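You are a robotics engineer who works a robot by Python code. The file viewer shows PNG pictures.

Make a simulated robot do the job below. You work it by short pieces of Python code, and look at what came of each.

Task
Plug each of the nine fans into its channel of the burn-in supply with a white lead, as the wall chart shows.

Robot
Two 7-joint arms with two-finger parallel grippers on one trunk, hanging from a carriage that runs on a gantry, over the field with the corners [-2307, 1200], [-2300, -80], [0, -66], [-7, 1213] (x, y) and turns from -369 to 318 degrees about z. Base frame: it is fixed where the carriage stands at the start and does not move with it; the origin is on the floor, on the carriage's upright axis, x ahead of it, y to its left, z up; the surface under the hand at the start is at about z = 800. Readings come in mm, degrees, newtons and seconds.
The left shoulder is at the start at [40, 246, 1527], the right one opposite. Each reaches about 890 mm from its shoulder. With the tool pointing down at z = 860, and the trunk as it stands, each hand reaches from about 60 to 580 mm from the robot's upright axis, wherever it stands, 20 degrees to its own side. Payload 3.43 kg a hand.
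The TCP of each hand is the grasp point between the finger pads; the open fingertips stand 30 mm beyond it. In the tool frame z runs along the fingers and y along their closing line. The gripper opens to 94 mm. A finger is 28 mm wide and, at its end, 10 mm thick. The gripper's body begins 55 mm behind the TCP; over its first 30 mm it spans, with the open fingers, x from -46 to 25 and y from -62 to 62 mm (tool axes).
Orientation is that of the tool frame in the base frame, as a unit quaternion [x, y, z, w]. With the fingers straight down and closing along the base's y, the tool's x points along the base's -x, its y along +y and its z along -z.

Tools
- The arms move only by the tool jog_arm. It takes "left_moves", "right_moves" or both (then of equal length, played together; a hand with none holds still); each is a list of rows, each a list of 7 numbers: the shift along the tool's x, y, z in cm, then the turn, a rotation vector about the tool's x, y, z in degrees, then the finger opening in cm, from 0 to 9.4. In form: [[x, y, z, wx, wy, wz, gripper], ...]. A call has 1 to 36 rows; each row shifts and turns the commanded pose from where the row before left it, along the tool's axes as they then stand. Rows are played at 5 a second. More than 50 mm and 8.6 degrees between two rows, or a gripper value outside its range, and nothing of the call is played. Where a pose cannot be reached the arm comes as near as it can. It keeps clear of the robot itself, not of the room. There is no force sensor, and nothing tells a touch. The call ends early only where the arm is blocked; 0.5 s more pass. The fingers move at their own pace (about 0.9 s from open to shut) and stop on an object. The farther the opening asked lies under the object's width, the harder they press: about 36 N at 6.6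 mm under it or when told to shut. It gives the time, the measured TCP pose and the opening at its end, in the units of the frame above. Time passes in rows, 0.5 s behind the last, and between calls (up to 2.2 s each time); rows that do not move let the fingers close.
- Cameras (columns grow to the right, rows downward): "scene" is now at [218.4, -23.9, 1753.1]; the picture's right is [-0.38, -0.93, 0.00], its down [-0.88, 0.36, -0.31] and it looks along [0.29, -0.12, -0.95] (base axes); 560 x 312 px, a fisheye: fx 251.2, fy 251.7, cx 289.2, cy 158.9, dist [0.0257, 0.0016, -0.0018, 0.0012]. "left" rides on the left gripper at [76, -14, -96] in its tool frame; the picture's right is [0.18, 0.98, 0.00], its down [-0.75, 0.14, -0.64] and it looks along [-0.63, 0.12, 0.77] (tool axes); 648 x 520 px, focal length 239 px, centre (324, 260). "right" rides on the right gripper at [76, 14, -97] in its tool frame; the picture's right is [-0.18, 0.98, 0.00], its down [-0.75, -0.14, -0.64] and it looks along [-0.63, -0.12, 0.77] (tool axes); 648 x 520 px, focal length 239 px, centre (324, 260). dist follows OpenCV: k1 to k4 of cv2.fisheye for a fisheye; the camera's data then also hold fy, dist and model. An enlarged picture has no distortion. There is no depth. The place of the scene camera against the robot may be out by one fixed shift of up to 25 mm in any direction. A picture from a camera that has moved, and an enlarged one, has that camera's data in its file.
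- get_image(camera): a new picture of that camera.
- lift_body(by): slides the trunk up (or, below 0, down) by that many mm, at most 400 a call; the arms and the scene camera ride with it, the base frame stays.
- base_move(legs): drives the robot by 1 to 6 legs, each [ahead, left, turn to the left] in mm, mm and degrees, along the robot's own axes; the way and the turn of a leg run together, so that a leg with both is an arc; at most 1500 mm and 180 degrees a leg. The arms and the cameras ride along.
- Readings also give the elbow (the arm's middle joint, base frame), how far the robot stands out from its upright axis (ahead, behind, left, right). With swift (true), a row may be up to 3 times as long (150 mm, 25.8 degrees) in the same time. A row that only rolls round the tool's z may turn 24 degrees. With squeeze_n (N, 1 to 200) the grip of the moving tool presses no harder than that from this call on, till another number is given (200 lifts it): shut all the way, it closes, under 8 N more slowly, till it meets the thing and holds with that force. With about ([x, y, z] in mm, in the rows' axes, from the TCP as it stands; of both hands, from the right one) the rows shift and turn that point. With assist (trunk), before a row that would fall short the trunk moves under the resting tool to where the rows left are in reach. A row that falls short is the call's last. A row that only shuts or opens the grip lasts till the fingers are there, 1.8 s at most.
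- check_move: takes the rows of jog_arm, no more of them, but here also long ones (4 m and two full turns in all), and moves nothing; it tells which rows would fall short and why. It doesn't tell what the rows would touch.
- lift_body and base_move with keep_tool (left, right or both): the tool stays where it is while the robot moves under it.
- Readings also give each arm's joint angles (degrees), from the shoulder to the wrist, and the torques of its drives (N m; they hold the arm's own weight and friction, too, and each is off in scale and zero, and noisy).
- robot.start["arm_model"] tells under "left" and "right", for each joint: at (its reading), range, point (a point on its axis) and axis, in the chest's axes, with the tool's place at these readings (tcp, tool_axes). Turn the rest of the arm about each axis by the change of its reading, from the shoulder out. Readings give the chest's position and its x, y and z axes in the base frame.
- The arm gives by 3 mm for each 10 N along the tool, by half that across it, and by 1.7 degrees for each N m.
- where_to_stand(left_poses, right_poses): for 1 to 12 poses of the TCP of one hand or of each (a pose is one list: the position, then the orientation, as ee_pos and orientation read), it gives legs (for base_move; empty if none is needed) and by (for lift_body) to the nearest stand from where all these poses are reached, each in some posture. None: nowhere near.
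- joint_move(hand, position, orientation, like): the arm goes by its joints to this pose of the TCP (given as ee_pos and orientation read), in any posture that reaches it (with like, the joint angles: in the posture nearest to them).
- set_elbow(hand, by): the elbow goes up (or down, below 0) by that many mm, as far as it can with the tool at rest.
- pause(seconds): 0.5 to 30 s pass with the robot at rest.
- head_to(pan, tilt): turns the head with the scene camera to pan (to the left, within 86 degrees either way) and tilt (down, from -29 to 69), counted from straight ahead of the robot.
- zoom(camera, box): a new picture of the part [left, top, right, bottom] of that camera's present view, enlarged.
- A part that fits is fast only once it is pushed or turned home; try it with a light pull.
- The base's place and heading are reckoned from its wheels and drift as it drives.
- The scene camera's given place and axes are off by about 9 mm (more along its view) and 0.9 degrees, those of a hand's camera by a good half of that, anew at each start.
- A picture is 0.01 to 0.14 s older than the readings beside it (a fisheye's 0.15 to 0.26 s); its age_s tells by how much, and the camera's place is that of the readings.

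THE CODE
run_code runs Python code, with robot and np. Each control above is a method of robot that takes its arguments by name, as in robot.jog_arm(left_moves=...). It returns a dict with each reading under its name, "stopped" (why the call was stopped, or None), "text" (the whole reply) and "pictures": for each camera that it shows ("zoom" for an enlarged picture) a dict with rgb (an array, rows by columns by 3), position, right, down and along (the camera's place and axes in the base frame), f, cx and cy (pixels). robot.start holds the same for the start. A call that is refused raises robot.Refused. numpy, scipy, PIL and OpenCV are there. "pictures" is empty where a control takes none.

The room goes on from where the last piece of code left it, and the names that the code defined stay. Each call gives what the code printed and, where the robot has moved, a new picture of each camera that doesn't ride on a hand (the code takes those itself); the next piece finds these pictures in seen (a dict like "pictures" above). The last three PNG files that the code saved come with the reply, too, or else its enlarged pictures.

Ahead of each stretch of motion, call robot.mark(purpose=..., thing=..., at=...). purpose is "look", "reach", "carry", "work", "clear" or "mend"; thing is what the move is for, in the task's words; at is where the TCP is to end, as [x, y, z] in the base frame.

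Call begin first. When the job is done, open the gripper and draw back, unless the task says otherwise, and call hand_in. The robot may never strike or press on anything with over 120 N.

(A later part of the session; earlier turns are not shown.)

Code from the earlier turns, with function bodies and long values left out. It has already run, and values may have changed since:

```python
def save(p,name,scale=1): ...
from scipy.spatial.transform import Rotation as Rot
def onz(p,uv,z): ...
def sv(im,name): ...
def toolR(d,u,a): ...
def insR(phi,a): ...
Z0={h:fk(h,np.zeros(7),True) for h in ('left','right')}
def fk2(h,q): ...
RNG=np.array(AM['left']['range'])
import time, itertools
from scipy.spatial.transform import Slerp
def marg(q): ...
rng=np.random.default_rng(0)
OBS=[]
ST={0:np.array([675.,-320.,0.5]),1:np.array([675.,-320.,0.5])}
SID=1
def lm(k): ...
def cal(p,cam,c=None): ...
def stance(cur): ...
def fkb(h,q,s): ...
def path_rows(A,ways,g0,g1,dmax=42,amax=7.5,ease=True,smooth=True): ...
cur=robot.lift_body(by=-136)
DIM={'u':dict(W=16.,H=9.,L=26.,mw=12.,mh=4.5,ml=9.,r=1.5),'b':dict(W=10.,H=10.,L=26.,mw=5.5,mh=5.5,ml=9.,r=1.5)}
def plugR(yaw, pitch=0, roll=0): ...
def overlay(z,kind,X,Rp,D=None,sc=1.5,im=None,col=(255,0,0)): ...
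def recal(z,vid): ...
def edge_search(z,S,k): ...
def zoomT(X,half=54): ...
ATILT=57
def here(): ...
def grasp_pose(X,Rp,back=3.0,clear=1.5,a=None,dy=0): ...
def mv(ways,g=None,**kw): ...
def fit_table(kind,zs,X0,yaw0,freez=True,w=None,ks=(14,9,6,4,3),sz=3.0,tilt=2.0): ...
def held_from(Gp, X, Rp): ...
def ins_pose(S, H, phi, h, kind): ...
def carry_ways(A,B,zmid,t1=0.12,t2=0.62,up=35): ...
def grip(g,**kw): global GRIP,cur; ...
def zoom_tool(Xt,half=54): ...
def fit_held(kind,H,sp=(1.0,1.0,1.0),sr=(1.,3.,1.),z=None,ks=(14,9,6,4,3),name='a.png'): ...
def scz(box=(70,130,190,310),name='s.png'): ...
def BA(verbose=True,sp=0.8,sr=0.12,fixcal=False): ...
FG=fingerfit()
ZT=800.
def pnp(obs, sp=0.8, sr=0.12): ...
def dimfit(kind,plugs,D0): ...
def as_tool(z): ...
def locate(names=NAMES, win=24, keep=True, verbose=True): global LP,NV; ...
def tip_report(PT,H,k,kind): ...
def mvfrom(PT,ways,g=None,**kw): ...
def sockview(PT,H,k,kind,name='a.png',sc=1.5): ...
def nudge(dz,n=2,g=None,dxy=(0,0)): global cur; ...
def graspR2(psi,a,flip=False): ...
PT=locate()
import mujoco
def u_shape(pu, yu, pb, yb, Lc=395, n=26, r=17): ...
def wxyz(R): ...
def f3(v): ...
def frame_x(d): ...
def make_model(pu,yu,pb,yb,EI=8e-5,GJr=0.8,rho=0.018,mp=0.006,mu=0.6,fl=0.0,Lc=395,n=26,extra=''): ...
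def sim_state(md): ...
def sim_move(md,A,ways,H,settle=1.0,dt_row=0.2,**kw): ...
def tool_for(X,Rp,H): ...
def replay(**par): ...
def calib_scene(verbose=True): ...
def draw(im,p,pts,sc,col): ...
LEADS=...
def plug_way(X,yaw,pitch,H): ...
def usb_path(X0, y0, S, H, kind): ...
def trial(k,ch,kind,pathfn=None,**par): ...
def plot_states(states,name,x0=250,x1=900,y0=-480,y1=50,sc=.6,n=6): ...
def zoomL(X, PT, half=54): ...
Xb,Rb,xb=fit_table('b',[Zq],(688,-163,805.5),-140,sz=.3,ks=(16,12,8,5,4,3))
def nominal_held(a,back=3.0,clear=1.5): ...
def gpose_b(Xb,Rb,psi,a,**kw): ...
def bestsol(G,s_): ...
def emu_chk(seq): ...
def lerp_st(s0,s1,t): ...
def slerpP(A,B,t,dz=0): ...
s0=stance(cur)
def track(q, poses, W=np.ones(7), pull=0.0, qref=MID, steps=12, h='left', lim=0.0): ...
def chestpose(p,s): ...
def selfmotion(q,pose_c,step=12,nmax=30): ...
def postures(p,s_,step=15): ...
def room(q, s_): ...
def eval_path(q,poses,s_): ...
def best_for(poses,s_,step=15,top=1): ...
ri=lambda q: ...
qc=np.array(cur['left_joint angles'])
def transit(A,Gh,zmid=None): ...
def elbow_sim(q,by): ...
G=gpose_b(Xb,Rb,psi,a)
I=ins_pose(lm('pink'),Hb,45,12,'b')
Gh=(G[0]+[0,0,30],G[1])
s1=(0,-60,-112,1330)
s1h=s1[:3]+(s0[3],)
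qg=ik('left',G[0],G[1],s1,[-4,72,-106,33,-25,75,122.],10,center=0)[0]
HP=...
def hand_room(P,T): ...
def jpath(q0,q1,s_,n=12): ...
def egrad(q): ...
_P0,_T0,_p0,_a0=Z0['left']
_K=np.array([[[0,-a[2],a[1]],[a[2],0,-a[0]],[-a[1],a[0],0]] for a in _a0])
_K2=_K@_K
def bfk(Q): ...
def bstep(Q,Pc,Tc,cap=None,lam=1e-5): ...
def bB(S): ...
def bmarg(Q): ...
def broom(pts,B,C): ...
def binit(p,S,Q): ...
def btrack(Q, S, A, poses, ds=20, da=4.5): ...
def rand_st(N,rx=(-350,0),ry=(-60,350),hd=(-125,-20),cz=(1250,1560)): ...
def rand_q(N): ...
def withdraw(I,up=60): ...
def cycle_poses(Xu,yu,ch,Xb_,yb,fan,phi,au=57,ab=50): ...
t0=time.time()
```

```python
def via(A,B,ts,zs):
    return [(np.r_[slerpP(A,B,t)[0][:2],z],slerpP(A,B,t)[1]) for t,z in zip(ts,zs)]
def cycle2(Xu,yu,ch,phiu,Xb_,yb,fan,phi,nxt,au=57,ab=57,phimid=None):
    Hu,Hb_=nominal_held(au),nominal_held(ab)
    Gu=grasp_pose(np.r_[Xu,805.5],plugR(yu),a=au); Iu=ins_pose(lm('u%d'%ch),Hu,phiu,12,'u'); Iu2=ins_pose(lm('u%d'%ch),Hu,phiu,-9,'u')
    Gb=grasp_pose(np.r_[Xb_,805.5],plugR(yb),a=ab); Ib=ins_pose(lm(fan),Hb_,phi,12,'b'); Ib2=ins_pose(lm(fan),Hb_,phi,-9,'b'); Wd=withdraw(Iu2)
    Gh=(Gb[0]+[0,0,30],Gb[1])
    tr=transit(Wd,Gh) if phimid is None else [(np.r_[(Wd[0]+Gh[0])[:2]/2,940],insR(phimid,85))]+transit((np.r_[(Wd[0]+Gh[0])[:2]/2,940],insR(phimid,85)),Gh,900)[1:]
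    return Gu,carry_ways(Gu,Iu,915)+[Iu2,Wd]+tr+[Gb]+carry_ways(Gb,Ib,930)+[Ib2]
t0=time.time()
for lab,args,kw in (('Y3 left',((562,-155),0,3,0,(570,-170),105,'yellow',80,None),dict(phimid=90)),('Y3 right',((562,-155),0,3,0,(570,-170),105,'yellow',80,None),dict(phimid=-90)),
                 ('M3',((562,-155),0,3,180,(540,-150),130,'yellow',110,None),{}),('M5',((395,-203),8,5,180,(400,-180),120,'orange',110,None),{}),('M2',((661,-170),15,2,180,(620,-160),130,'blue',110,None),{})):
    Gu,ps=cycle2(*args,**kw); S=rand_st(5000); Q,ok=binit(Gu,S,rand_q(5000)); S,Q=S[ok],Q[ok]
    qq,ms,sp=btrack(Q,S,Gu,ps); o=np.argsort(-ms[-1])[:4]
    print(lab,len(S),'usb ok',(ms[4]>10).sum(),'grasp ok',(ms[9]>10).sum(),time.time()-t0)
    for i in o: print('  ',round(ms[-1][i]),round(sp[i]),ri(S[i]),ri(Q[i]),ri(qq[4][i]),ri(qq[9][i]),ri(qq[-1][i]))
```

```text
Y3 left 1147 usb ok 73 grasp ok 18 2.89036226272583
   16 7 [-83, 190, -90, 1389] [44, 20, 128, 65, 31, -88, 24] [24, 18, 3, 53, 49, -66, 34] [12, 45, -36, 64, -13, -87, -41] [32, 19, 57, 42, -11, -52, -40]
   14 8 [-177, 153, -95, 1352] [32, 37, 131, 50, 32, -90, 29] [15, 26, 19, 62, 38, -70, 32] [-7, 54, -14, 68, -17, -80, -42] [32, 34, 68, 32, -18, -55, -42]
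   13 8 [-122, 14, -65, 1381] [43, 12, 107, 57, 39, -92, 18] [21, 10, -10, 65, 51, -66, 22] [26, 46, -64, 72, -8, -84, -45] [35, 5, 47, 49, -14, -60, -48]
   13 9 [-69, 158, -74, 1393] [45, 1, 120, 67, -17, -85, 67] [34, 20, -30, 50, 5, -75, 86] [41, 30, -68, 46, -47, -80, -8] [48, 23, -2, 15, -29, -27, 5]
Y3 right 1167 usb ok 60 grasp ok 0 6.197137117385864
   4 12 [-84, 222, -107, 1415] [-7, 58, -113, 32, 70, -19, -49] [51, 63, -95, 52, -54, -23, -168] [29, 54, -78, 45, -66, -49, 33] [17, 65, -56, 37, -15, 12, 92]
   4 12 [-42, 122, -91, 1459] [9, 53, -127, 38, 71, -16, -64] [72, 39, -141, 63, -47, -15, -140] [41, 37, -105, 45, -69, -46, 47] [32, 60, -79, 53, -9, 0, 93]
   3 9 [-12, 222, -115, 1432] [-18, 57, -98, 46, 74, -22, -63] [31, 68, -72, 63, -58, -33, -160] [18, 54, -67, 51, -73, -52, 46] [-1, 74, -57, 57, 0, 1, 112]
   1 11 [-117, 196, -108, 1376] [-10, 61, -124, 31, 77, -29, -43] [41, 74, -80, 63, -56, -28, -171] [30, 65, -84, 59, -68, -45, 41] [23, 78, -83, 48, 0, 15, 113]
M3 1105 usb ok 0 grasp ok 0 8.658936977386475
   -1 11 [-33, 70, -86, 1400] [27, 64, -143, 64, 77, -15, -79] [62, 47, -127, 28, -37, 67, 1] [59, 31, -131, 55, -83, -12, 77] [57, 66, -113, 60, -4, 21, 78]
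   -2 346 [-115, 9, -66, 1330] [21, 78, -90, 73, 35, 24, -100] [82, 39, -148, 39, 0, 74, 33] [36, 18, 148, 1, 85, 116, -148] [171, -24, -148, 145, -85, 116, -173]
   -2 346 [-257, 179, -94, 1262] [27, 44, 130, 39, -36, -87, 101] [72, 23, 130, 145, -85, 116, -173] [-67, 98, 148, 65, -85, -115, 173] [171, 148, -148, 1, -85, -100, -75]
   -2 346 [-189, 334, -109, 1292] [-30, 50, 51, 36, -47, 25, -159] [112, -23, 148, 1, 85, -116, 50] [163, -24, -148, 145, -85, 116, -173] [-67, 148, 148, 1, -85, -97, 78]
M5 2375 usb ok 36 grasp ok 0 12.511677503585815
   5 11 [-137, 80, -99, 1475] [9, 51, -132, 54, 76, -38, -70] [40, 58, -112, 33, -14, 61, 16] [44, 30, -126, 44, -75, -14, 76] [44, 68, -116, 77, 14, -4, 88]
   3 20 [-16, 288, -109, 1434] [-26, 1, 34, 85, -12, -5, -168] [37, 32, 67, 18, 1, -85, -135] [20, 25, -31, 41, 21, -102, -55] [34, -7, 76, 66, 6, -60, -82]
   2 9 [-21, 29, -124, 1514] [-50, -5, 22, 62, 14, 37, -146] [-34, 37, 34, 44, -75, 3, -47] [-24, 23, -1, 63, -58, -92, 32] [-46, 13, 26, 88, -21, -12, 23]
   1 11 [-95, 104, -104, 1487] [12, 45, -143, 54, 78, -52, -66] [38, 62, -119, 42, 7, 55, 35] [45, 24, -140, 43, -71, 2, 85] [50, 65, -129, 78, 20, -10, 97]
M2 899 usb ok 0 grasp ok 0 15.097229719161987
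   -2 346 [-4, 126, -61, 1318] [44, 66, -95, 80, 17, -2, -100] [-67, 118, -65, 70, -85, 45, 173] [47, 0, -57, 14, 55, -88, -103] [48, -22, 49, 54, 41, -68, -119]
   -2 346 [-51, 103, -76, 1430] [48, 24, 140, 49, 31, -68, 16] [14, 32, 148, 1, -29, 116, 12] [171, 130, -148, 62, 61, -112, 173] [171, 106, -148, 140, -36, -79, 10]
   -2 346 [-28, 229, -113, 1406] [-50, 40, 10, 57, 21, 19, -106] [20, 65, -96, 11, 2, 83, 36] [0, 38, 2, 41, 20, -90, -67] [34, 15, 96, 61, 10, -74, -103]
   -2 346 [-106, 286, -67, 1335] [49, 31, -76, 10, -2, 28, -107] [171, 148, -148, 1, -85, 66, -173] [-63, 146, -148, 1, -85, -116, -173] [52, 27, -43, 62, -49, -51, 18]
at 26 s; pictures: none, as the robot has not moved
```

```python
LEADS[1]=((735.8,-181),-5.5,(701.8,-177.7),-5.5)
class Sim:
    def __init__(s,ks,EI=1.35e-4,GJr=0.8,rho=0.018,mp=0.006,mu=0.6,Lc=395,n=20,leads=None):
        s.n=n; s.ks=ks; body='';eq=''; leads=leads or LEADS
        for j,k in enumerate(ks):
            pu,yu,pb,yb=leads[k]; pu=np.array(pu,float);pb=np.array(pb,float); zz=805.5+(6*(j%3) if len(ks)>1 else 0)
            pts=u_shape(pu,yu,pb,yb,Lc,n)/1000; pts[:,2]=zz/1000; l=np.linalg.norm(pts[1]-pts[0]); kk=EI/l; dmp=kk*0.04
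            Ru=plugR(yu); Xu=np.r_[pu,zz]/1000; Rb=plugR(yb); Xb=np.r_[pb,zz]/1000
            t='<body name="u%d" pos="%s" quat="%s"><freejoint/><geom type="box" size=".013 .008 .0055" pos="-.013 0 0" mass="%g" class="c"/><geom type="capsule" fromto="-.026 0 0 -.032 0 0" size=".003" mass=".0003" class="c"/>'%(k,f3(Xu),f3(wxyz(Ru)),mp)
            jt='<joint type="ball" stiffness="%g" damping="%g" armature="2e-7"/>'%(kk,dmp); Pp,Rp_=Xu,Ru
            for i in range(n):
                Ri=frame_x(pts[i+1]-pts[i]); li=np.linalg.norm(pts[i+1]-pts[i])
                t+='<body name="c%d_%d" pos="%s" quat="%s">%s<geom type="capsule" fromto="0 0 0 %g 0 0" size=".0018" mass="%g" class="c"/>'%(k,i,f3(Rp_.T@(pts[i]-Pp)),f3(wxyz(Rp_.T@Ri)),jt,li,rho*li); Pp,Rp_=pts[i],Ri
            t+='<body name="b%d" pos="%s" quat="%s"><geom type="box" size=".013 .0055 .0055" pos="-.013 0 0" mass="%g" class="c"/><geom type="capsule" fromto="-.026 0 0 -.032 0 0" size=".003" mass=".0003" class="c"/></body>'%(k,f3(Rp_.T@(Xb-Pp)),f3(wxyz(Rp_.T@Rb)),mp*.85)+'</body>'*(n+1)
            body+=t
            for e in 'ub':
                body+='<body name="m%s%d" mocap="true"/>'%(e,k); eq+='<weld name="%s%d" body1="m%s%d" body2="%s%d" relpose="0 0 0 1 0 0 0" active="false" solref="0.005 1" solimp="0.99 0.999 0.001"/>'%(e,k,e,k,e,k)
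        env='<geom type="box" size=".48 .265 .02" pos=".39 -.255 .78"/><geom type="box" size=".33 .034 .02" pos=".392 -.303 .82"/><geom type="box" size=".01 .5 .3" pos=".885 -.1 1"/><geom type="box" size=".6 .01 .3" pos=".4 -.53 1"/>'
        for j in range(9): env+='<geom type="box" size=".031 .055 .013" pos="%g -.418 .813"/><geom type="cylinder" size=".04 .018" euler="90 0 0" pos="%g -.475 .91"/>'%((.752-.09*j,)*2)
        hand='<body name="h" mocap="true" pos="0 0 2"><geom type="box" size=".025 .062 .03" pos="0 0 -.085"/><geom type="box" size=".012 .025 .025" pos="-.034 0 -.085"/><geom type="cylinder" size=".045 .06" pos="0 0 -.175"/><geom type="box" size=".016 .016 .012" pos=".079 -.008 -.1" euler="0 -39 0"/></body>'+''.join('<body name="f%d" mocap="true" pos="0 0 2"><geom type="box" size=".014 .0055 .0425" pos="0 0 -.0125"/></body>'%i for i in (0,1))
        xml='<mujoco><option timestep="0.002" integrator="implicitfast" cone="elliptic" impratio="3"/><default><geom friction="%g 0.001 0.0001" solref="0.006 1" contype="1" conaffinity="2"/><default class="c"><geom contype="2" conaffinity="3"/></default></default><worldbody>%s%s%s</worldbody><equality>%s</equality></mujoco>'%(mu,env,hand,body,eq)
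        s.m=mujoco.MjModel.from_xml_string(xml); s.d=mujoco.MjData(s.m); s.held=None; s.gap=26; s.A=(np.array([0,0,2000.]),np.eye(3)); s.wait(.5)
    def wait(s,t): mujoco.mj_step(s.m,s.d,int(t/.002))
    def plug(s,nm): b=s.m.body(nm).id; return s.d.xpos[b]*1000,s.d.xmat[b].reshape(3,3).copy()
    def setm(s,nm,P,T): i=s.m.body(nm).mocapid[0]; s.d.mocap_pos[i]=P/1000; s.d.mocap_quat[i]=wxyz(T)
    def sethand(s,P,T):
        s.setm('h',P,T); s.A=(P,T)
        for i,sg in enumerate((-1,1)): s.setm('f%d'%i,P+T[:,1]*sg*(s.gap/2+5.5),T)
        if s.held: s.setm('m'+s.held,P+T@s.H[0],T@s.H[1])
    def grab(s,nm):
        X,R=s.plug(nm); s.H=held_from(s.A,X,R); s.held=nm; s.gap=18 if nm[0]=='u' else 13.5; s.sethand(*s.A); s.d.eq_active[s.m.equality(nm).id]=1
    def let(s,fix=False,gap=28):
        if not fix: s.d.eq_active[s.m.equality(s.held).id]=0
        s.held=None; s.gap=gap; s.sethand(*s.A)
    def move(s,ways,settle=.3,**kw):
        kw={**dict(dmax=35,amax=8),**kw}; _,pl=path_rows(s.A,ways,0,0,**kw); P,T=s.A
        for Pn,Tn in pl:
            ns=20; Ts=Slerp([0,1],Rot.from_matrix([T,Tn]))(np.arange(1,ns+1)/ns).as_matrix()
            for i in range(ns): s.sethand(P+(Pn-P)*(i+1)/ns,Ts[i]); mujoco.mj_step(s.m,s.d,5)
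            P,T=Pn,Tn
        s.wait(settle)
    def state(s,k):
        ids=[s.m.body('c%d_%d'%(k,i)).id for i in range(s.n)]; Xb,Rb=s.plug('b%d'%k)
        pts=np.vstack([s.plug('u%d'%k)[0],s.d.xpos[ids]*1000,Xb-Rb[:,0]*34,Xb]); return pts,Xb,np.degrees(np.arctan2(Rb[0,0],-Rb[1,0])),np.degrees(np.arcsin(-Rb[2,0]))
    def states(s): return [s.state(k) for k in s.ks]
    def snap(s): return (s.d.qpos.copy(),s.d.mocap_pos.copy(),s.d.mocap_quat.copy(),s.d.eq_active.copy(),s.held,getattr(s,'H',None),s.gap,s.A)
    def restore(s,z): s.d.qpos[:],s.d.mocap_pos[:],s.d.mocap_quat[:],s.d.eq_active[:],s.held,s.H,s.gap,s.A=z; s.d.qvel[:]=0; mujoco.mj_forward(s.m,s.d)
    def take(s,nm,a=57,psi=None,top=True):
        X,R=s.plug(nm); y=np.degrees(np.arctan2(R[0,0],-R[1,0])); G=grasp_pose(X,plugR(y if psi is None else psi),a=a); s.gap=26
        if top: s.sethand(G[0]+[0,0,130],G[1])
        s.move([G],settle=.1); s.grab(nm); return G
def bst(st): return 'barrel %s yaw %d pitch %d U %s'%(ri(st[1]),st[2],st[3],ri(st[0][11]))
def sim_L1(**par):
    S_=Sim([1],**par); G=S_.take('u1'); I=ins_pose(lm('u1'),S_.H,0,12,'u'); W=carry_ways(G,I,915)
    S_.move(W[:2],dmax=30,amax=7,settle=.8); S_.move(W[2:],dmax=30,amax=7); S_.move([ins_pose(lm('u1'),S_.H,0,-8.5,'u')],dmax=6); S_.let(fix=True); S_.move([withdraw(S_.A)],settle=.5); return S_
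t0=time.time(); SS={}
for par in (dict(EI=1.35e-4),dict(EI=1.6e-4),dict(EI=1.35e-4,Lc=380),dict(EI=1.1e-4,Lc=380)):
    S_=sim_L1(**par); print(par,bst(S_.state(1)),round(time.time()-t0)); SS[str(par)]=S_
```

```text
{'EI': 0.000135} barrel [680, -132, 805] yaw -146 pitch 0 U [812, -316, 813] 2
{'EI': 0.00016} barrel [673, -142, 806] yaw -141 pitch 0 U [818, -315, 813] 5
{'EI': 0.000135, 'Lc': 380} barrel [680, -134, 805] yaw -145 pitch 0 U [809, -310, 813] 7
{'EI': 0.00011, 'Lc': 380} barrel [685, -129, 805] yaw -148 pitch 0 U [803, -313, 813] 10
at 26 s; pictures: none, as the robot has not moved
```

```python
m6=cal([o[4] for o in OBS if o[0]==('v006','left')][0],'left'); m6.update(f=238.9,cx=324,cy=260)
tipm=onz(m6,(607.5/1.5,326/1.5),805.5); bootm=onz(m6,(593/1.5,388/1.5),805.5); dm=tipm-bootm
print(tipm,np.linalg.norm(dm),np.degrees(np.arctan2(dm[0],-dm[1])))
def sim_L1(**par):
    S_=Sim([1],**par); G=S_.take('u1'); I=ins_pose(lm('u1'),S_.H,0,12,'u'); W=carry_ways(G,I,915)
    S_.move(W[:2],dmax=30,amax=7,settle=.8); S_.mid=S_.state(1); S_.move(W[2:],dmax=30,amax=7); S_.move([ins_pose(lm('u1'),S_.H,0,-8.5,'u')],dmax=6); S_.let(fix=True); S_.move([withdraw(S_.A)],settle=.5); return S_
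t0=time.time(); SS={}
for EI in (1.1e-4,1.5e-4):
  for mp in (.004,.008,.014):
    for mu in (.4,.9):
        par=dict(EI=EI,mp=mp,mu=mu); S_=sim_L1(**par); print(par,'mid',ri(S_.mid[1]),round(S_.mid[2]),'|',bst(S_.state(1)),round(time.time()-t0)); SS[str(par)]=S_
```

```text
[ 679.62 -178.33  805.5 ] 43.69044380802652 -48.571243445355144
{'EI': 0.00011, 'mp': 0.004, 'mu': 0.4} mid [643, -209, 806] -63 | barrel [642, -179, 806] yaw -131 pitch -1 U [815, -326, 813] 2
{'EI': 0.00011, 'mp': 0.004, 'mu': 0.9} mid [671, -158, 807] -72 | barrel [688, -129, 806] yaw -150 pitch 0 U [814, -316, 813] 5
{'EI': 0.00011, 'mp': 0.008, 'mu': 0.4} mid [667, -163, 806] -89 | barrel [671, -141, 806] yaw -140 pitch 0 U [821, -311, 806] 8
{'EI': 0.00011, 'mp': 0.008, 'mu': 0.9} mid [678, -171, 806] -60 | barrel [676, -137, 806] yaw -139 pitch 0 U [814, -318, 806] 11
{'EI': 0.00011, 'mp': 0.014, 'mu': 0.4} mid [673, -162, 805] -82 | barrel [676, -139, 805] yaw -135 pitch 0 U [823, -311, 806] 15
{'EI': 0.00011, 'mp': 0.014, 'mu': 0.9} mid [683, -172, 805] -50 | barrel [675, -144, 805] yaw -123 pitch 0 U [819, -315, 806] 18
{'EI': 0.00015, 'mp': 0.004, 'mu': 0.4} mid [644, -205, 806] -64 | barrel [640, -184, 806] yaw -126 pitch 0 U [822, -318, 813] 20
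{'EI': 0.00015, 'mp': 0.004, 'mu': 0.9} mid [671, -160, 806] -66 | barrel [685, -131, 806] yaw -149 pitch 0 U [811, -319, 813] 23
{'EI': 0.00015, 'mp': 0.008, 'mu': 0.4} mid [659, -169, 805] -76 | barrel [664, -149, 805] yaw -137 pitch 0 U [819, -314, 813] 26
{'EI': 0.00015, 'mp': 0.008, 'mu': 0.9} mid [673, -162, 805] -59 | barrel [679, -138, 805] yaw -139 pitch 0 U [815, -318, 813] 29
{'EI': 0.00015, 'mp': 0.014, 'mu': 0.4} mid [679, -173, 805] -55 | barrel [667, -160, 805] yaw -130 pitch 0 U [826, -320, 812] 32
{'EI': 0.00015, 'mp': 0.014, 'mu': 0.9} mid [688, -176, 805] -39 | barrel [678, -168, 805] yaw -122 pitch 0 U [830, -330, 817] 34
at 26 s; pictures: none, as the robot has not moved
```

```python
PAR=dict(EI=1.4e-4,mp=.012,mu=.85)
S1=sim_L1(**PAR); print(bst(S1.state(1))); 
G0=S1.take('b1',a=0); z0=S1.snap(); TR={}; X0=S1.plug('b1')[0]; y0=S1.state(1)[2]; H0_=S1.H
cands={'cw a':[((690,-130,825),-170),((725,-120,825),-225),((745,-165,806),-270)],
       'cw b':[((680,-100,830),-170),((720,-90,830),-225),((770,-160,806),-275)],
       'cw c':[((690,-150,850),-170),((715,-150,850),-225),((735,-190,806),-270)],
       'cw d':[((700,-140,825),-170),((750,-140,825),-225),((800,-200,806),-290)],
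       'ccw a':[((670,-190,825),-100),((640,-235,806),-50)],
       'ccw b':[((700,-200,830),-80),((760,-260,830),-30),((800,-310,806),5)]}
for lab,w in cands.items():
    S1.restore(z0); S1.move([plug_way(p,y,0,H0_) for p,y in w]); a_=S1.state(1); S1.let(gap=14); S1.wait(.8); b_=S1.state(1); TR[lab]=b_
    print(lab,bst(a_),'->',bst(b_))
plot_states(TR,'a.png',x0=450,x1=900,n=3,sc=.9)
```

```text
barrel [673, -152, 805] yaw -126 pitch 0 U [825, -318, 808]
cw a barrel [745, -165, 806] yaw 90 pitch 0 U [779, -254, 806] -> barrel [744, -161, 805] yaw 103 pitch 0 U [784, -265, 805]
cw b barrel [770, -160, 806] yaw 85 pitch 0 U [782, -255, 806] -> barrel [769, -156, 806] yaw 98 pitch 0 U [789, -273, 806]
cw c barrel [735, -190, 806] yaw 90 pitch 0 U [778, -275, 805] -> barrel [734, -186, 805] yaw 103 pitch 0 U [779, -274, 805]
cw d barrel [800, -200, 806] yaw 70 pitch 0 U [797, -297, 806] -> barrel [801, -196, 806] yaw 83 pitch 0 U [798, -311, 805]
ccw a barrel [640, -235, 806] yaw -50 pitch 0 U [830, -254, 833] -> barrel [636, -232, 805] yaw -63 pitch 0 U [833, -270, 830]
ccw b barrel [800, -310, 806] yaw 4 pitch 0 U [849, -282, 919] -> barrel [798, -311, 806] yaw 1 pitch 0 U [848, -282, 920]
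at 26 s; pictures: a.png
```

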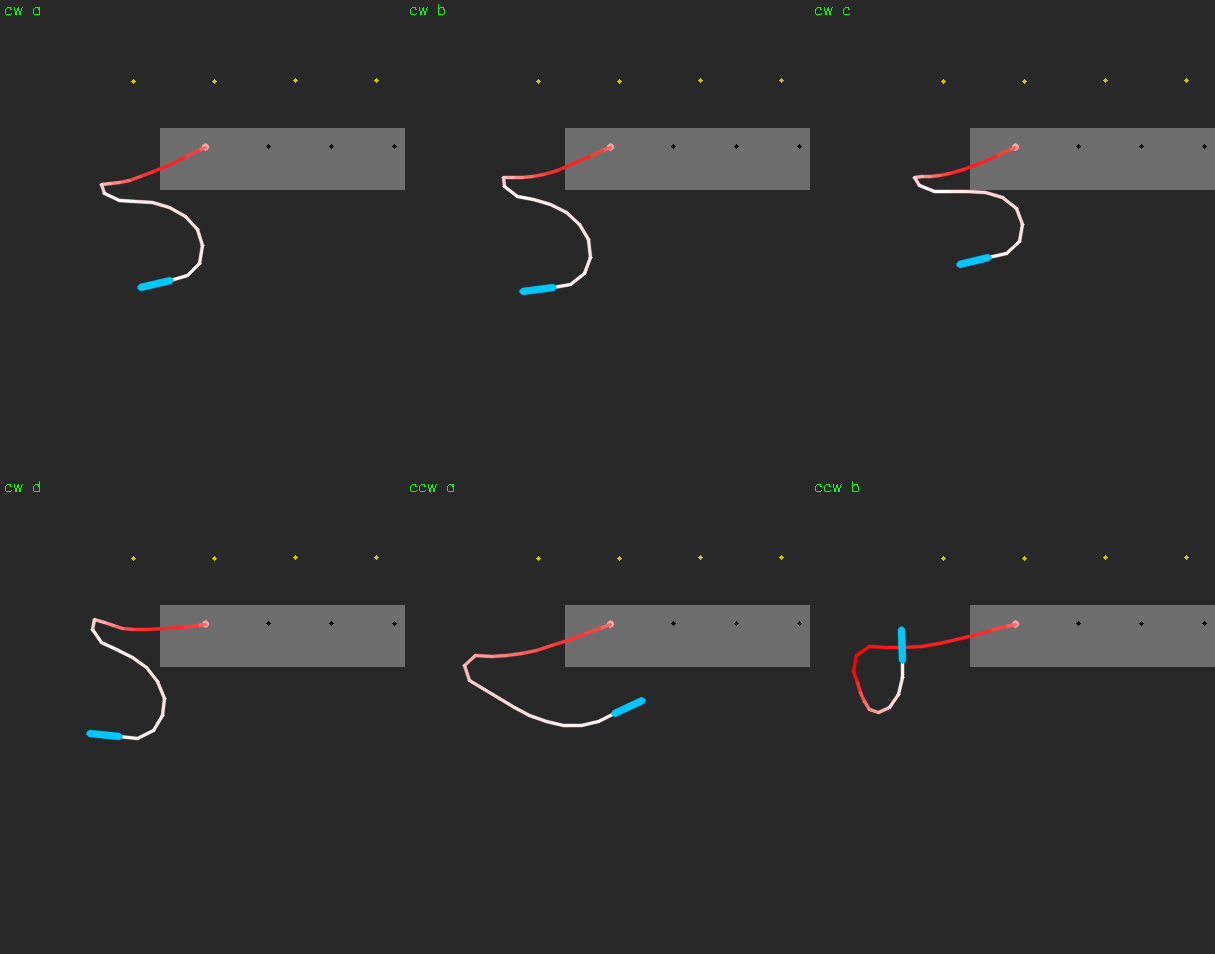

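```python
def lean_ways(X,psi,a0,a1,n=4,**kw): return [grasp_pose(X,plugR(psi),a=aa,back=18.0-2*FG[3]*np.cos(np.radians(aa)),**kw) for aa in np.linspace(a0,a1,n+1)[1:]]
def barrel_carry(X0,y0,S,H,phi,mids,h=12):
    # ends upright over S with the camera side toward phi, turning anticlockwise
    ye=270-phi+ST[SID][2]; E=np.r_[S[:2],S[2]+9+h]; w=[]
    for (p,t,pt) in mids: w.append(plug_way(p,y0+(ye-y0)*t,pt,H))
    return w+[plug_way(E,ye,90,H)]
Gv=grasp_pose(Xb,Rb,a=0,back=18-2*FG[3]); Hv=held_from(Gv,Xb,Rb); H57=nominal_held(57)
qc=np.array(cur['left_joint angles']); s0=stance(cur); Pcs=fkb('left',qc,s0)[:2]
for Xp,yp in (((745,-165,805.5),90),((725,-165,805.5),100),((710,-150,805.5),110)):
  for phi in (55,75):
    Xp=np.array(Xp); turn=[plug_way(p,y,0,Hv) for p,y in (((690,-140,822),-165),((Xp[0]-15,-130,822),-225),(Xp,yp-360))]
    car=barrel_carry(Xp,yp,lm('pink'),H57,phi,[(Xp+[0,-10,35],.05,15),((715,-270,900),.5,65),((680,-345,900),.95,88)])
    ps=transit(Pcs,(Gv[0]+[0,0,30],Gv[1]))+[Gv]+turn+lean_ways(Xp,yp,0,57)+car
    qq,ms,sp=btrack(qc[None],np.array([s0]),Pcs,ps); print(Xp,yp,phi,ms[:,0].round(0),sp.round()); print('   ',ri(qq[3,0]),ri(qq[6,0]),ri(qq[10,0]),ri(qq[-1,0]))
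```

```text
[ 745.  -165.   805.5] 90 55 [ 5. -2. -2. -2. -2. -2. -2. -2. -2. -2. -2. -2. -2. -2. -2.] [346.]
    [65, 16, -31, 36, -27, -116, 15] [-67, 112, -148, 138, -85, 116, -173] [59, 47, -120, 63, -39, -55, 8] [43, 48, -62, 60, -31, -25, 92]
[ 745.  -165.   805.5] 90 75 [ 5. -2. -2. -2. -2. -2. -2. -2. -2. -2. -2. -2. -2. -2. -2.] [346.]
    [65, 16, -31, 36, -27, -116, 15] [-67, 112, -148, 138, -85, 116, -173] [59, 47, -120, 63, -39, -55, 8] [83, 17, 148, 55, 32, -8, 173]
[ 725.  -165.   805.5] 100 55 [ 5. -2. -2. -2. -2. -2. -2. -2. -2. -2. -2. -2. -2. -2. -2.] [346.]
    [65, 16, -31, 36, -27, -116, 15] [31, -12, 66, 61, 32, 4, 162] [30, -14, 66, 62, 32, 4, 162] [88, 14, 148, 63, 13, -9, 173]
[ 725.  -165.   805.5] 100 75 [ 5. -2. -2. -2. -2. -2. -2. -2. -2. -2. -2. -2. -2. -2. -2.] [346.]
    [65, 16, -31, 36, -27, -116, 15] [31, -12, 66, 61, 32, 4, 162] [30, -14, 66, 62, 32, 4, 162] [82, 14, 148, 54, 34, -11, 173]
[ 710.  -150.   805.5] 110 55 [ 5. -2. -2. -2. -2. -2. -2. -2. -2. -2. -2. -2. -2. -2. -2.] [346.]
    [65, 16, -31, 36, -27, -116, 15] [58, -11, 122, 62, -5, 21, 122] [58, -13, 123, 63, -5, 22, 122] [88, 14, 148, 63, 13, -9, 173]
[ 710.  -150.   805.5] 110 75 [ 5. -2. -2. -2. -2. -2. -2. -2. -2. -2. -2. -2. -2. -2. -2.] [346.]
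    [65, 16, -31, 36, -27, -116, 15] [58, -11, 122, 62, -5, 21, 122] [58, -13, 123, 63, -5, 22, 122] [83, 16, 148, 55, 33, -9, 173]
at 26 s; pictures: none, as the robot has not moved
```

```python
def p1_poses(Xp,yp,phi,a0=0):
    Gv=grasp_pose(Xb,Rb,a=a0,back=18-2*FG[3]*np.cos(np.radians(a0))); Hv=held_from(Gv,Xb,Rb); Xp=np.array(Xp)
    tr=[(np.array([655,-235,925.]),slerpP(Pcs,Gv,.4)[1]),(Gv[0]+[-4,-6,35],slerpP(Pcs,Gv,.9)[1]),(Gv[0]+[0,0,20],Gv[1])]
    turn=[plug_way(p,y,0,Hv) for p,y in (((690,-150,812),-165),((Xp[0]-15,-140,812),-225),(Xp,yp-360))]
    car=barrel_carry(Xp,yp,lm('pink'),H57,phi,[(Xp+[0,-10,35],.05,15),((715,-270,895),.6,55),((680,-345,900),.97,85)])
    return tr+[Gv]+turn+lean_ways(Xp,yp,a0,57)+car
for Xp,yp in (((745,-165,805.5),90),((715,-160,805.5),105)):
    ps=p1_poses(Xp,yp,60)
    qq,ms,sp=btrack(qc[None],np.array([s0]),Pcs,ps); print(Xp,yp,ms[:,0].round(0),sp.round()); print('   ',[ri(q) for q in qq[:,0]])
```

```text
(745, -165, 805.5) 90 [12. -2. -2. -2. -2. -2. -2. -2. -2. -2. -2. -2. -2. -2. -2.] [346.]
    [[31, 20, 6, 55, 55, -101, -17], [171, 36, -148, 145, -85, 116, 173], [171, -24, -24, 145, 85, -65, 173], [22, -24, 148, 145, 85, 116, -173], [57, 20, 148, 5, 6, 95, -173], [171, 148, -148, 145, -85, 116, -173], [-67, 9, 148, 1, -85, -116, -173], [51, -24, -148, 91, -53, -116, -173], [-67, 50, 137, 145, 28, 116, 29], [-67, 148, -10, 145, 85, 116, 173], [171, 148, -148, 1, 85, 116, -173], [65, 60, 142, 1, 85, 100, 170], [-49, 7, 21, 1, 31, 116, -134], [171, 128, 148, 76, -49, -33, 77], [171, 145, 148, 73, -19, -56, 38]]
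(715, -160, 805.5) 105 [12. -2. -2. -2. -2. -2. -2. -2. -2. -2. -2. -2. -2. -2. -2.] [346.]
    [[31, 20, 6, 55, 55, -101, -17], [171, 36, -148, 145, -85, 116, 173], [171, -24, -24, 145, 85, -65, 173], [22, -24, 148, 145, 85, 116, -173], [57, 20, 148, 5, 6, 95, -173], [-67, 59, 148, 142, 85, 116, -61], [29, -24, 64, 80, 10, -24, -152], [25, 10, 36, 56, 47, -65, -173], [19, 6, 28, 62, 51, -54, -171], [17, 4, 21, 60, 55, -39, -166], [17, 4, 15, 51, 61, -23, -159], [21, 4, 20, 61, 66, -42, -172], [62, 21, 41, 12, 63, -57, -127], [56, -8, 76, 67, 51, -50, -112], [56, -10, 86, 59, 32, -39, -100]]
at 26 s; pictures: none, as the robot has not moved
```

```python
def grasp_pose(X,Rp,back=3.0,clear=1.5,a=None,dy=0):
    a=ATILT if a is None else a
    d=Rp[:,0].copy(); d[2]=0; d/=np.linalg.norm(d); T=toolR(d,[0,0,1],a)
    A=np.asarray(X,float)-d*(back+2*FG[3]*np.cos(np.radians(a))); A[2]=ZT+clear
    return A-T@np.array([FG[0]-FG[3],FG[1]+dy,FG[2]]),T
H57=nominal_held(57)
for Xp,yp in (((745,-165,805.5),90),((715,-160,805.5),105)):
    ps=p1_poses(Xp,yp,60)
    qq,ms,sp=btrack(qc[None],np.array([s0]),Pcs,ps); print(Xp,yp,ms[:,0].round(0),sp.round()); print('   ',[ri(q) for q in qq[:,0]])
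```

```text
(745, -165, 805.5) 90 [12. 12. 12. 12. 12. 12. 12. 12. 12. 12. 12. 12. 12. 12. 12.] [8.]
    [[16, 12, 14, 79, 49, -81, -12], [19, 12, 34, 67, 27, -86, -30], [21, 14, 36, 61, 24, -86, -33], [23, 14, 37, 56, 23, -82, -33], [19, 15, 39, 61, 6, -84, -51], [21, 24, 39, 50, -23, -80, -86], [30, 33, 26, 30, -35, -69, -116], [14, 30, 19, 55, -31, -66, -105], [5, 34, 4, 67, -15, -62, -100], [3, 40, -17, 70, 8, -60, -96], [9, 42, -42, 65, 32, -60, -97], [4, 39, -13, 75, 9, -70, -98], [37, 20, 21, 48, 16, -91, -83], [35, -4, 47, 71, 29, -69, -68], [38, -8, 56, 61, 20, -51, -63]]
(715, -160, 805.5) 105 [12. 12. 12. 12. 12. 12. 12. 12. 12. 12. 12. 12. 12. 12. 12.] [8.]
    [[16, 12, 14, 79, 49, -81, -12], [19, 12, 34, 67, 27, -86, -30], [21, 14, 36, 61, 24, -86, -33], [23, 14, 37, 56, 23, -82, -33], [19, 15, 39, 61, 6, -84, -51], [17, 19, 41, 59, -24, -83, -85], [21, 25, 35, 47, -34, -77, -102], [11, 26, 20, 62, -25, -74, -95], [6, 32, 1, 69, -11, -72, -87], [8, 39, -24, 69, 6, -74, -80], [18, 42, -52, 63, 20, -79, -74], [10, 39, -20, 73, 7, -82, -83], [37, 21, 22, 48, 14, -91, -75], [33, -3, 46, 72, 25, -69, -62], [36, -7, 53, 62, 18, -52, -59]]
at 26 s; pictures: none, as the robot has not moved
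```

```python
S1=sim_L1(**PAR); X,R=S1.plug('b1'); y=S1.state(1)[2]
Gs=grasp_pose(X,plugR(y),a=0,back=18-2*FG[3]); S1.gap=24; S1.move([(Gs[0]+[-10,-20,60],Gs[1]),Gs]); S1.grab('b1'); z0=S1.snap(); TR={}
for Xp,yp in (((745,-165,805.5),90),((725,-165,805.5),95)):
    S1.restore(z0); Xp=np.array(Xp)
    S1.move([plug_way(p,y_,0,S1.H) for p,y_ in (((690,-150,812),-165),((Xp[0]-15,-140,812),-225),(Xp+[0,0,.3],yp-360))]); S1.let(gap=13.5); S1.wait(.5); print('caged',bst(S1.state(1)))
    S1.move(lean_ways(Xp,yp,0,57)); print('leaned',bst(S1.state(1))); TR[str(Xp[0])+' leaned']=S1.state(1); S1.grab('b1'); z1=S1.snap()
    for lab,mids in (('direct',[(Xp+[0,-10,35],.05,15),((715,-270,895),.6,55),((680,-345,900),.97,85)]),('wide',[(Xp+[0,-10,35],.15,10),((750,-280,895),.7,50),((705,-355,890),1,85)])):
        S1.restore(z1); S1.move(barrel_carry(Xp,yp,lm('pink'),S1.H,60,mids)); S1.move([ins_pose(lm('pink'),S1.H,60,-8.5,'b')],dmax=7); S1.let(fix=True); S1.move([withdraw(S1.A,90)],settle=.6); TR[str(Xp[0])+lab]=S1.state(1); print(lab,bst(S1.state(1)))
plot_states(TR,'a.png',x0=450,x1=900,n=3,sc=.9)
```

```text
caged barrel [745, -163, 805] yaw 99 pitch 0 U [780, -263, 805]
leaned barrel [745, -161, 805] yaw 100 pitch 0 U [780, -264, 805]
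direct barrel [662, -390, 826] yaw -35 pitch 89 U [709, -477, 894]
wide barrel [662, -390, 826] yaw 13 pitch 89 U [683, -455, 899]
caged barrel [725, -163, 806] yaw 104 pitch 0 U [772, -253, 805]
leaned barrel [724, -162, 805] yaw 105 pitch 0 U [772, -254, 805]
direct barrel [662, -390, 826] yaw -36 pitch 89 U [708, -476, 890]
wide barrel [662, -390, 826] yaw 12 pitch 89 U [686, -455, 894]
at 26 s; pictures: a.png
```

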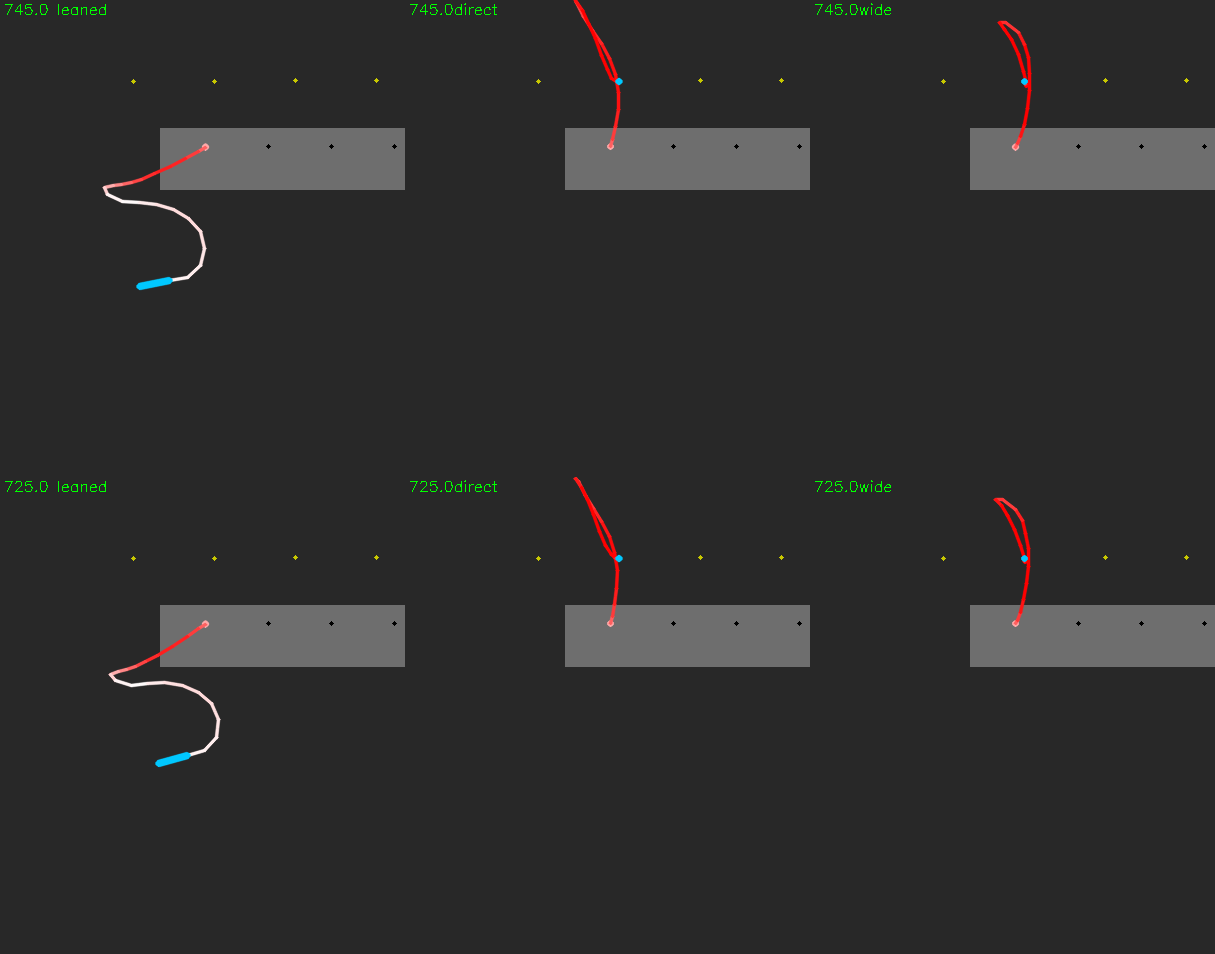

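```python
def vgrasp(Xb,Rb,clear=1.5): return grasp_pose(Xb,Rb,a=0,back=6,clear=clear)
Gv=vgrasp(Xb,Rb)
robot.mark(purpose='reach',thing='round plug of the first white lead',at=Gv[0].round(1).tolist())
mvfrom(PT,[(np.array([660,-238,925.]),slerpP(PT,Gv,.4)[1]),(Gv[0]+[-4,-6,42],slerpP(PT,Gv,.9)[1]),(Gv[0]+[0,0,24],Gv[1])],g=1.9,dmax=35)
PT=locate(); save(LP,'l.png',1.5)
Zq=zoomL(Xb-Rb[:,0]*5,PT,half=64)
Xb,Rb,xb=fit_table('b',[Zq],np.r_[Xb[:2],805.5],xb[3],sz=.3,w=19,ks=(20,14,8,5,4,3))
sv(overlay(Zq,'b',Xb,Rb),'a.png')
```

```text
t 28.2 stop None read [698.7, -174.5, 857.1] grip 18.7 q [24, 15, 35, 58, 24, -85, -32] chest 1391.4
seen ['pink'] view corr [ 0.11  0.8  -0.02  0.06 -0.01  0.06] max res 0.1
b plug [ 684.89 -161.5   806.18 -133.91    0.91    4.03] table 800.63 med 0.56 n 141
at 28 s; pictures: scene, l.png, a.png
```

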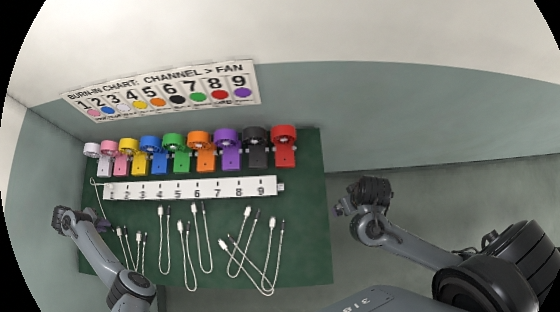

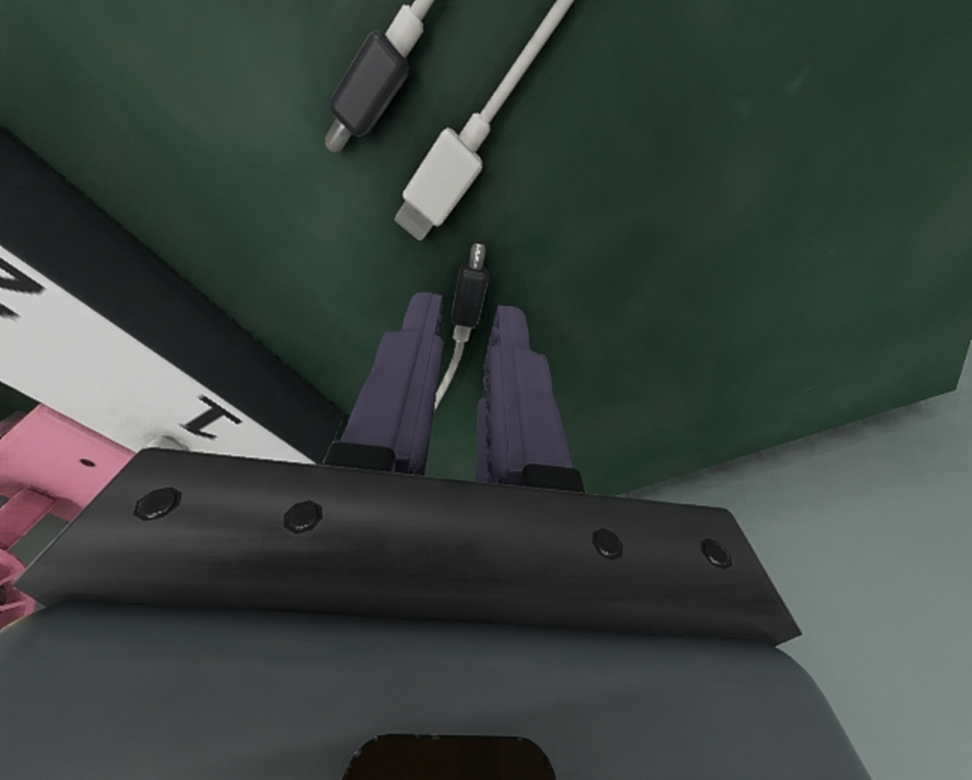

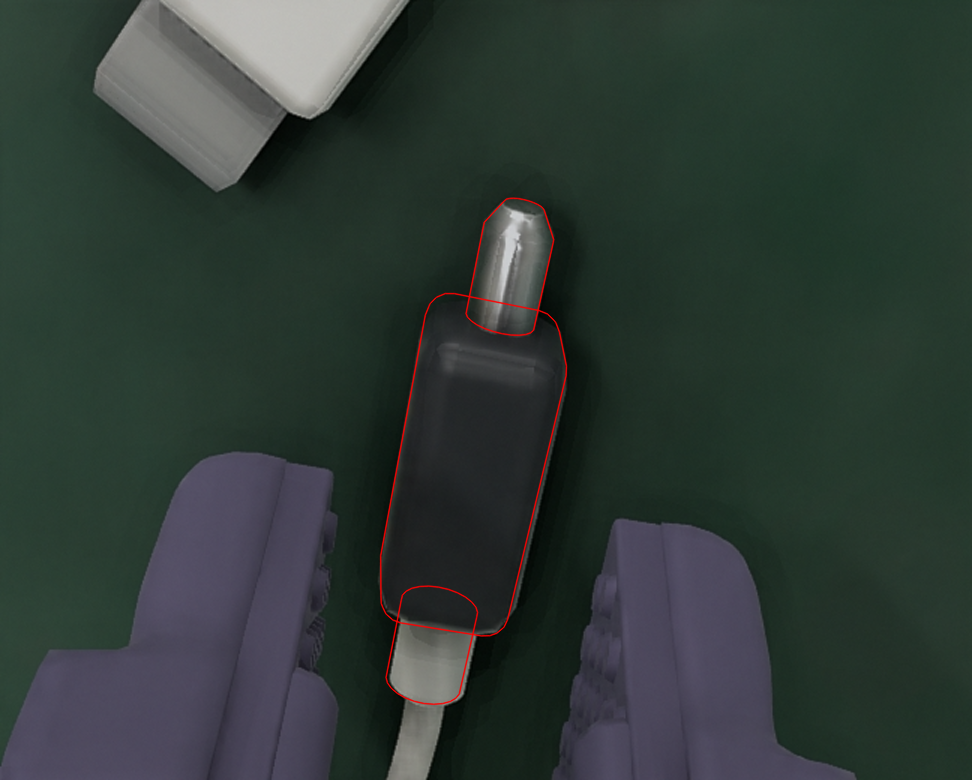

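```python
Rb=plugR(-133); Xb[2]=805.5
Gv=vgrasp(Xb,Rb,2.0); mvfrom(PT,[Gv],dmax=13); grip(0)
Hv=held_from(Gv,Xb,Rb)
Xp=np.array([735,-165,805.5]); yp=92
turn=[plug_way(p,y_,0,Hv) for p,y_ in (((692,-156,818),-145),((706,-143,820),-185),((724,-145,816),-232),(Xp+[0,0,.2],yp-360))]
robot.mark(purpose='carry',thing='round plug of the first lead, turned so that it can be gripped for plugging',at=turn[-1][0].round(1).tolist())
mvfrom(Gv,turn,dmax=25,amax=8.4)
PT=locate(); save(LP,'l.png',1.5)
Zq=zoomL(Xp,PT,half=64)
Xb,Rb,xb=fit_table('b',[Zq],Xp,yp,sz=.5,w=cur['left_grip_width'],ks=(14,8,5,4,3))
sv(overlay(Zq,'b',Xb,Rb),'a.png'); print(PT[0]-turn[-1][0]); zs=scz((70,160,170,260))
```

```text
t 28.9 stop None read [699.5, -174.9, 830.6] grip 18.7 q [26, 16, 36, 51, 21, -80, -32] chest 1391.4
t 29.6 grip 11.0 None
t 33.7 stop None read [717.6, -165.7, 831.2] grip 11.0 q [24, 29, 30, 42, -39, -74, -109] chest 1391.4
seen ['pink'] view corr [ 0.65 -0.29 -0.57 -0.01 -0.09  0.04] max res 0.1
b plug [ 736.97 -164.38  805.86   92.12   -0.3    -0.28] table 800.31 med 0.41 n 72
[ 3.03  0.48 -0.04]
at 34 s; pictures: scene, l.png, a.png, s.png
```

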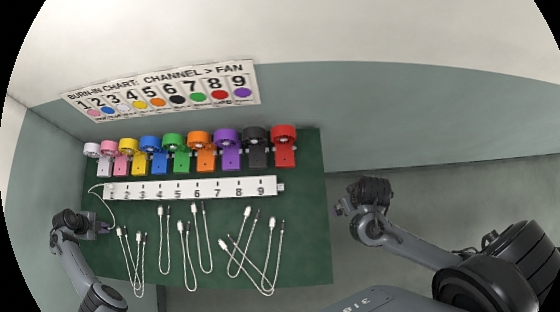

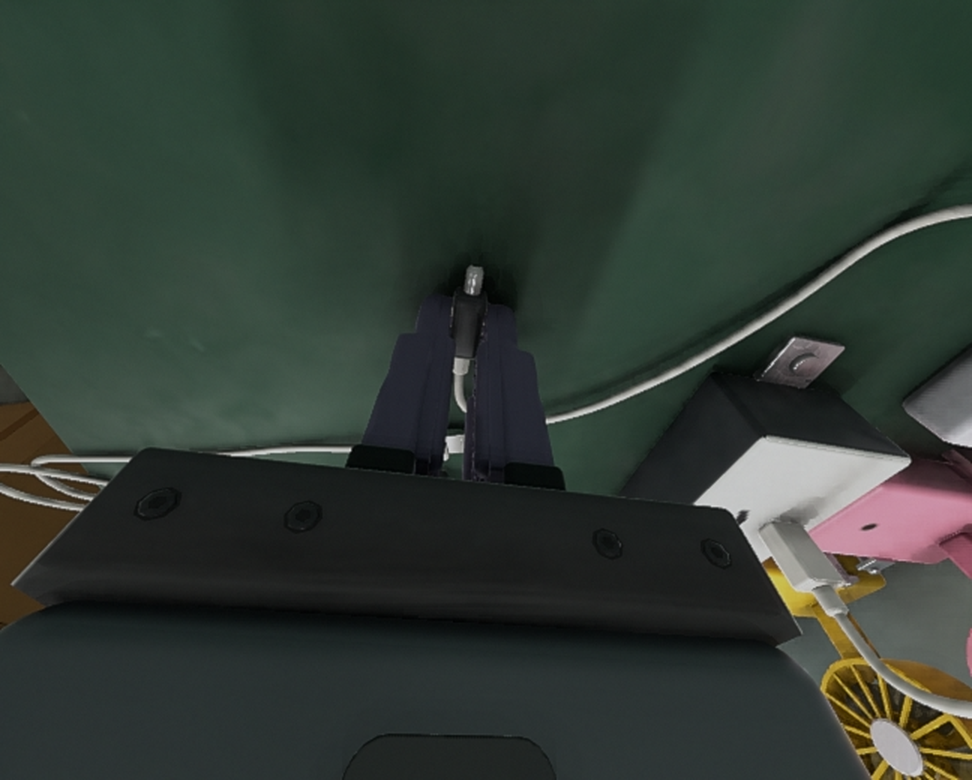

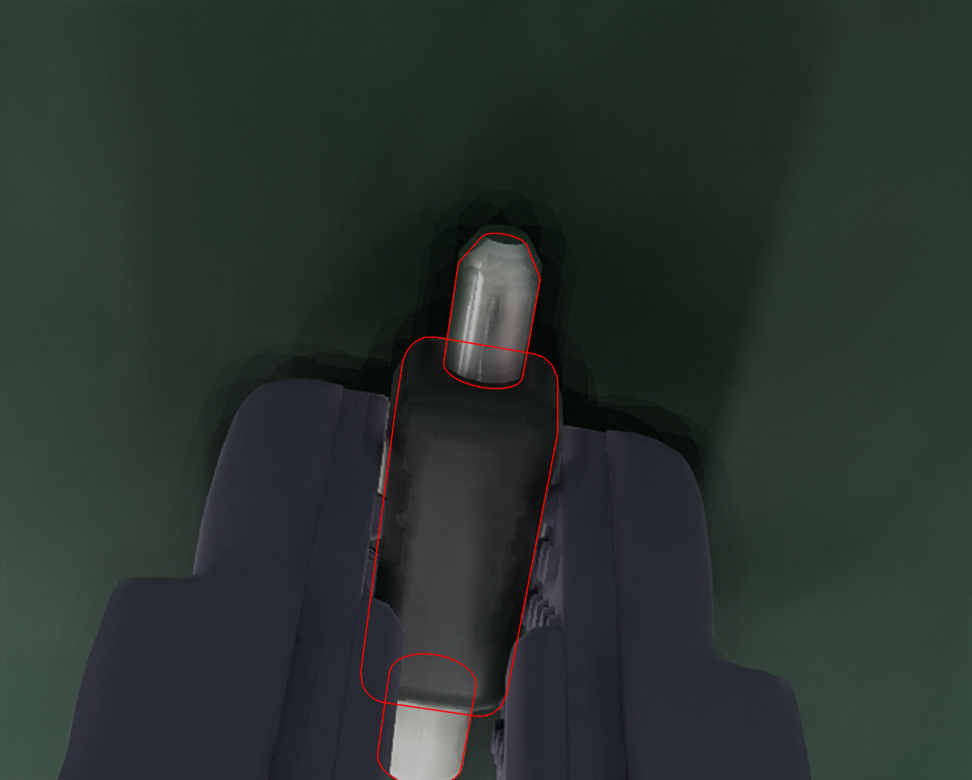

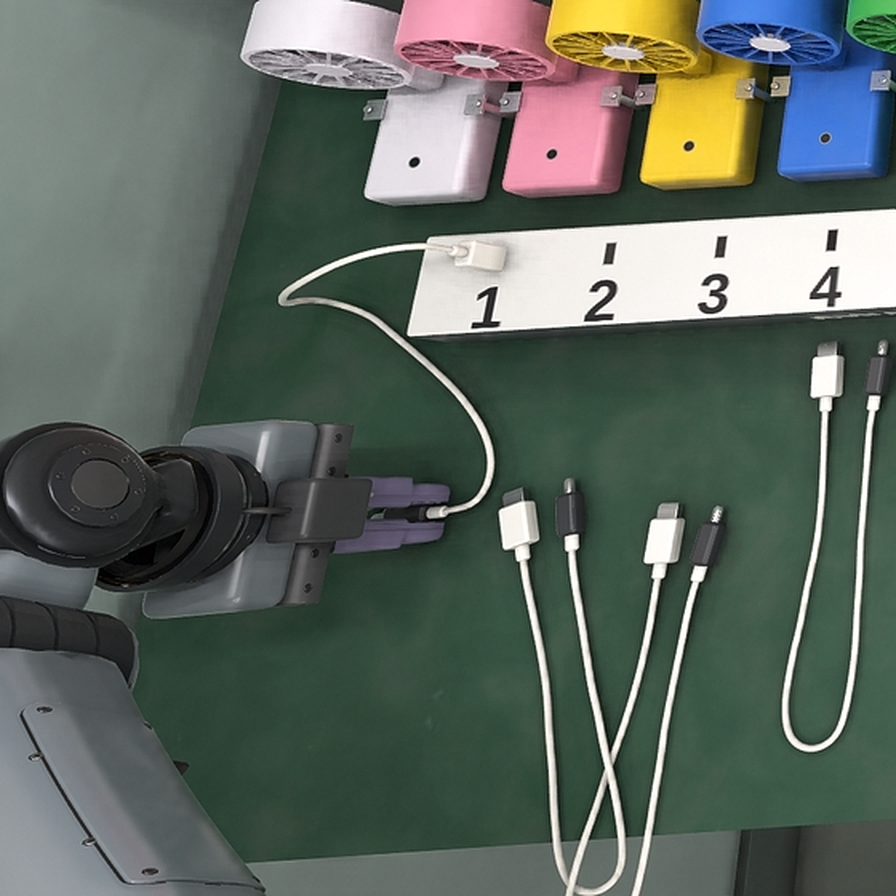

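```python
DIM['b'].update(W=12.1,H=11.5,r=2.4)
Xc=np.r_[Xb[:2],805.5]; yc=np.degrees(np.arctan2(PT[1][0,0],-PT[1][1,0])); print(yc)
Xc=PT[0]+PT[1]@Hv[0]; Xc[2]=805.5
def lean_ways2(X,psi,a1=57,A0=33.5,A1=18.0,c0=2.0,c1=1.5,n=4):
    return [grasp_pose(X,plugR(psi),a=a1*t,back=A0+(A1-A0)*t-2*FG[3]*np.cos(np.radians(a1*t)),clear=c0+(c1-c0)*t+.8*np.sin(np.pi*t)) for t in np.linspace(0,1,n+1)[1:]]
W=lean_ways2(Xc,yc,n=8)
robot.mark(purpose='reach',thing='round plug of the first lead, gripped anew at the lean for plugging',at=W[-1][0].round(1).tolist())
grip(1.45)
mvfrom(PT,W,amax=8.2,ease=False)
PT=locate(); save(LP,'l.png',1.5)
Zq=zoomL(Xc-plugR(yc)[:,0]*8,PT)
Xb,Rb,xb=fit_table('b',[Zq],Xc,yc+4,sz=.5,w=cur['left_grip_width'],ks=(20,14,8,5,4,3))
sv(overlay(Zq,'b',Xb,Rb),'a.png'); print(PT[0]-W[-1][0], held_from(PT,Xb,Rb)[0], H57[0])
```

```text
91.75673276613531
t 34.3 grip 14.9 None
t 36.2 stop None read [700.7, -164.4, 829.5] grip 14.8 q [11, 44, -47, 66, 31, -64, -92] chest 1391.3
seen [] view corr [0. 0. 0. 0. 0. 0.] max res 0.0
b plug [ 737.76 -162.6   805.54   97.16    0.39    0.1 ] table 799.79 med 0.33 n 105
[-0.39  0.54 -0.5 ] [-0.48 -1.43 43.06] [-0.9   0.04 43.22]
at 36 s; pictures: scene, l.png, a.png
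```

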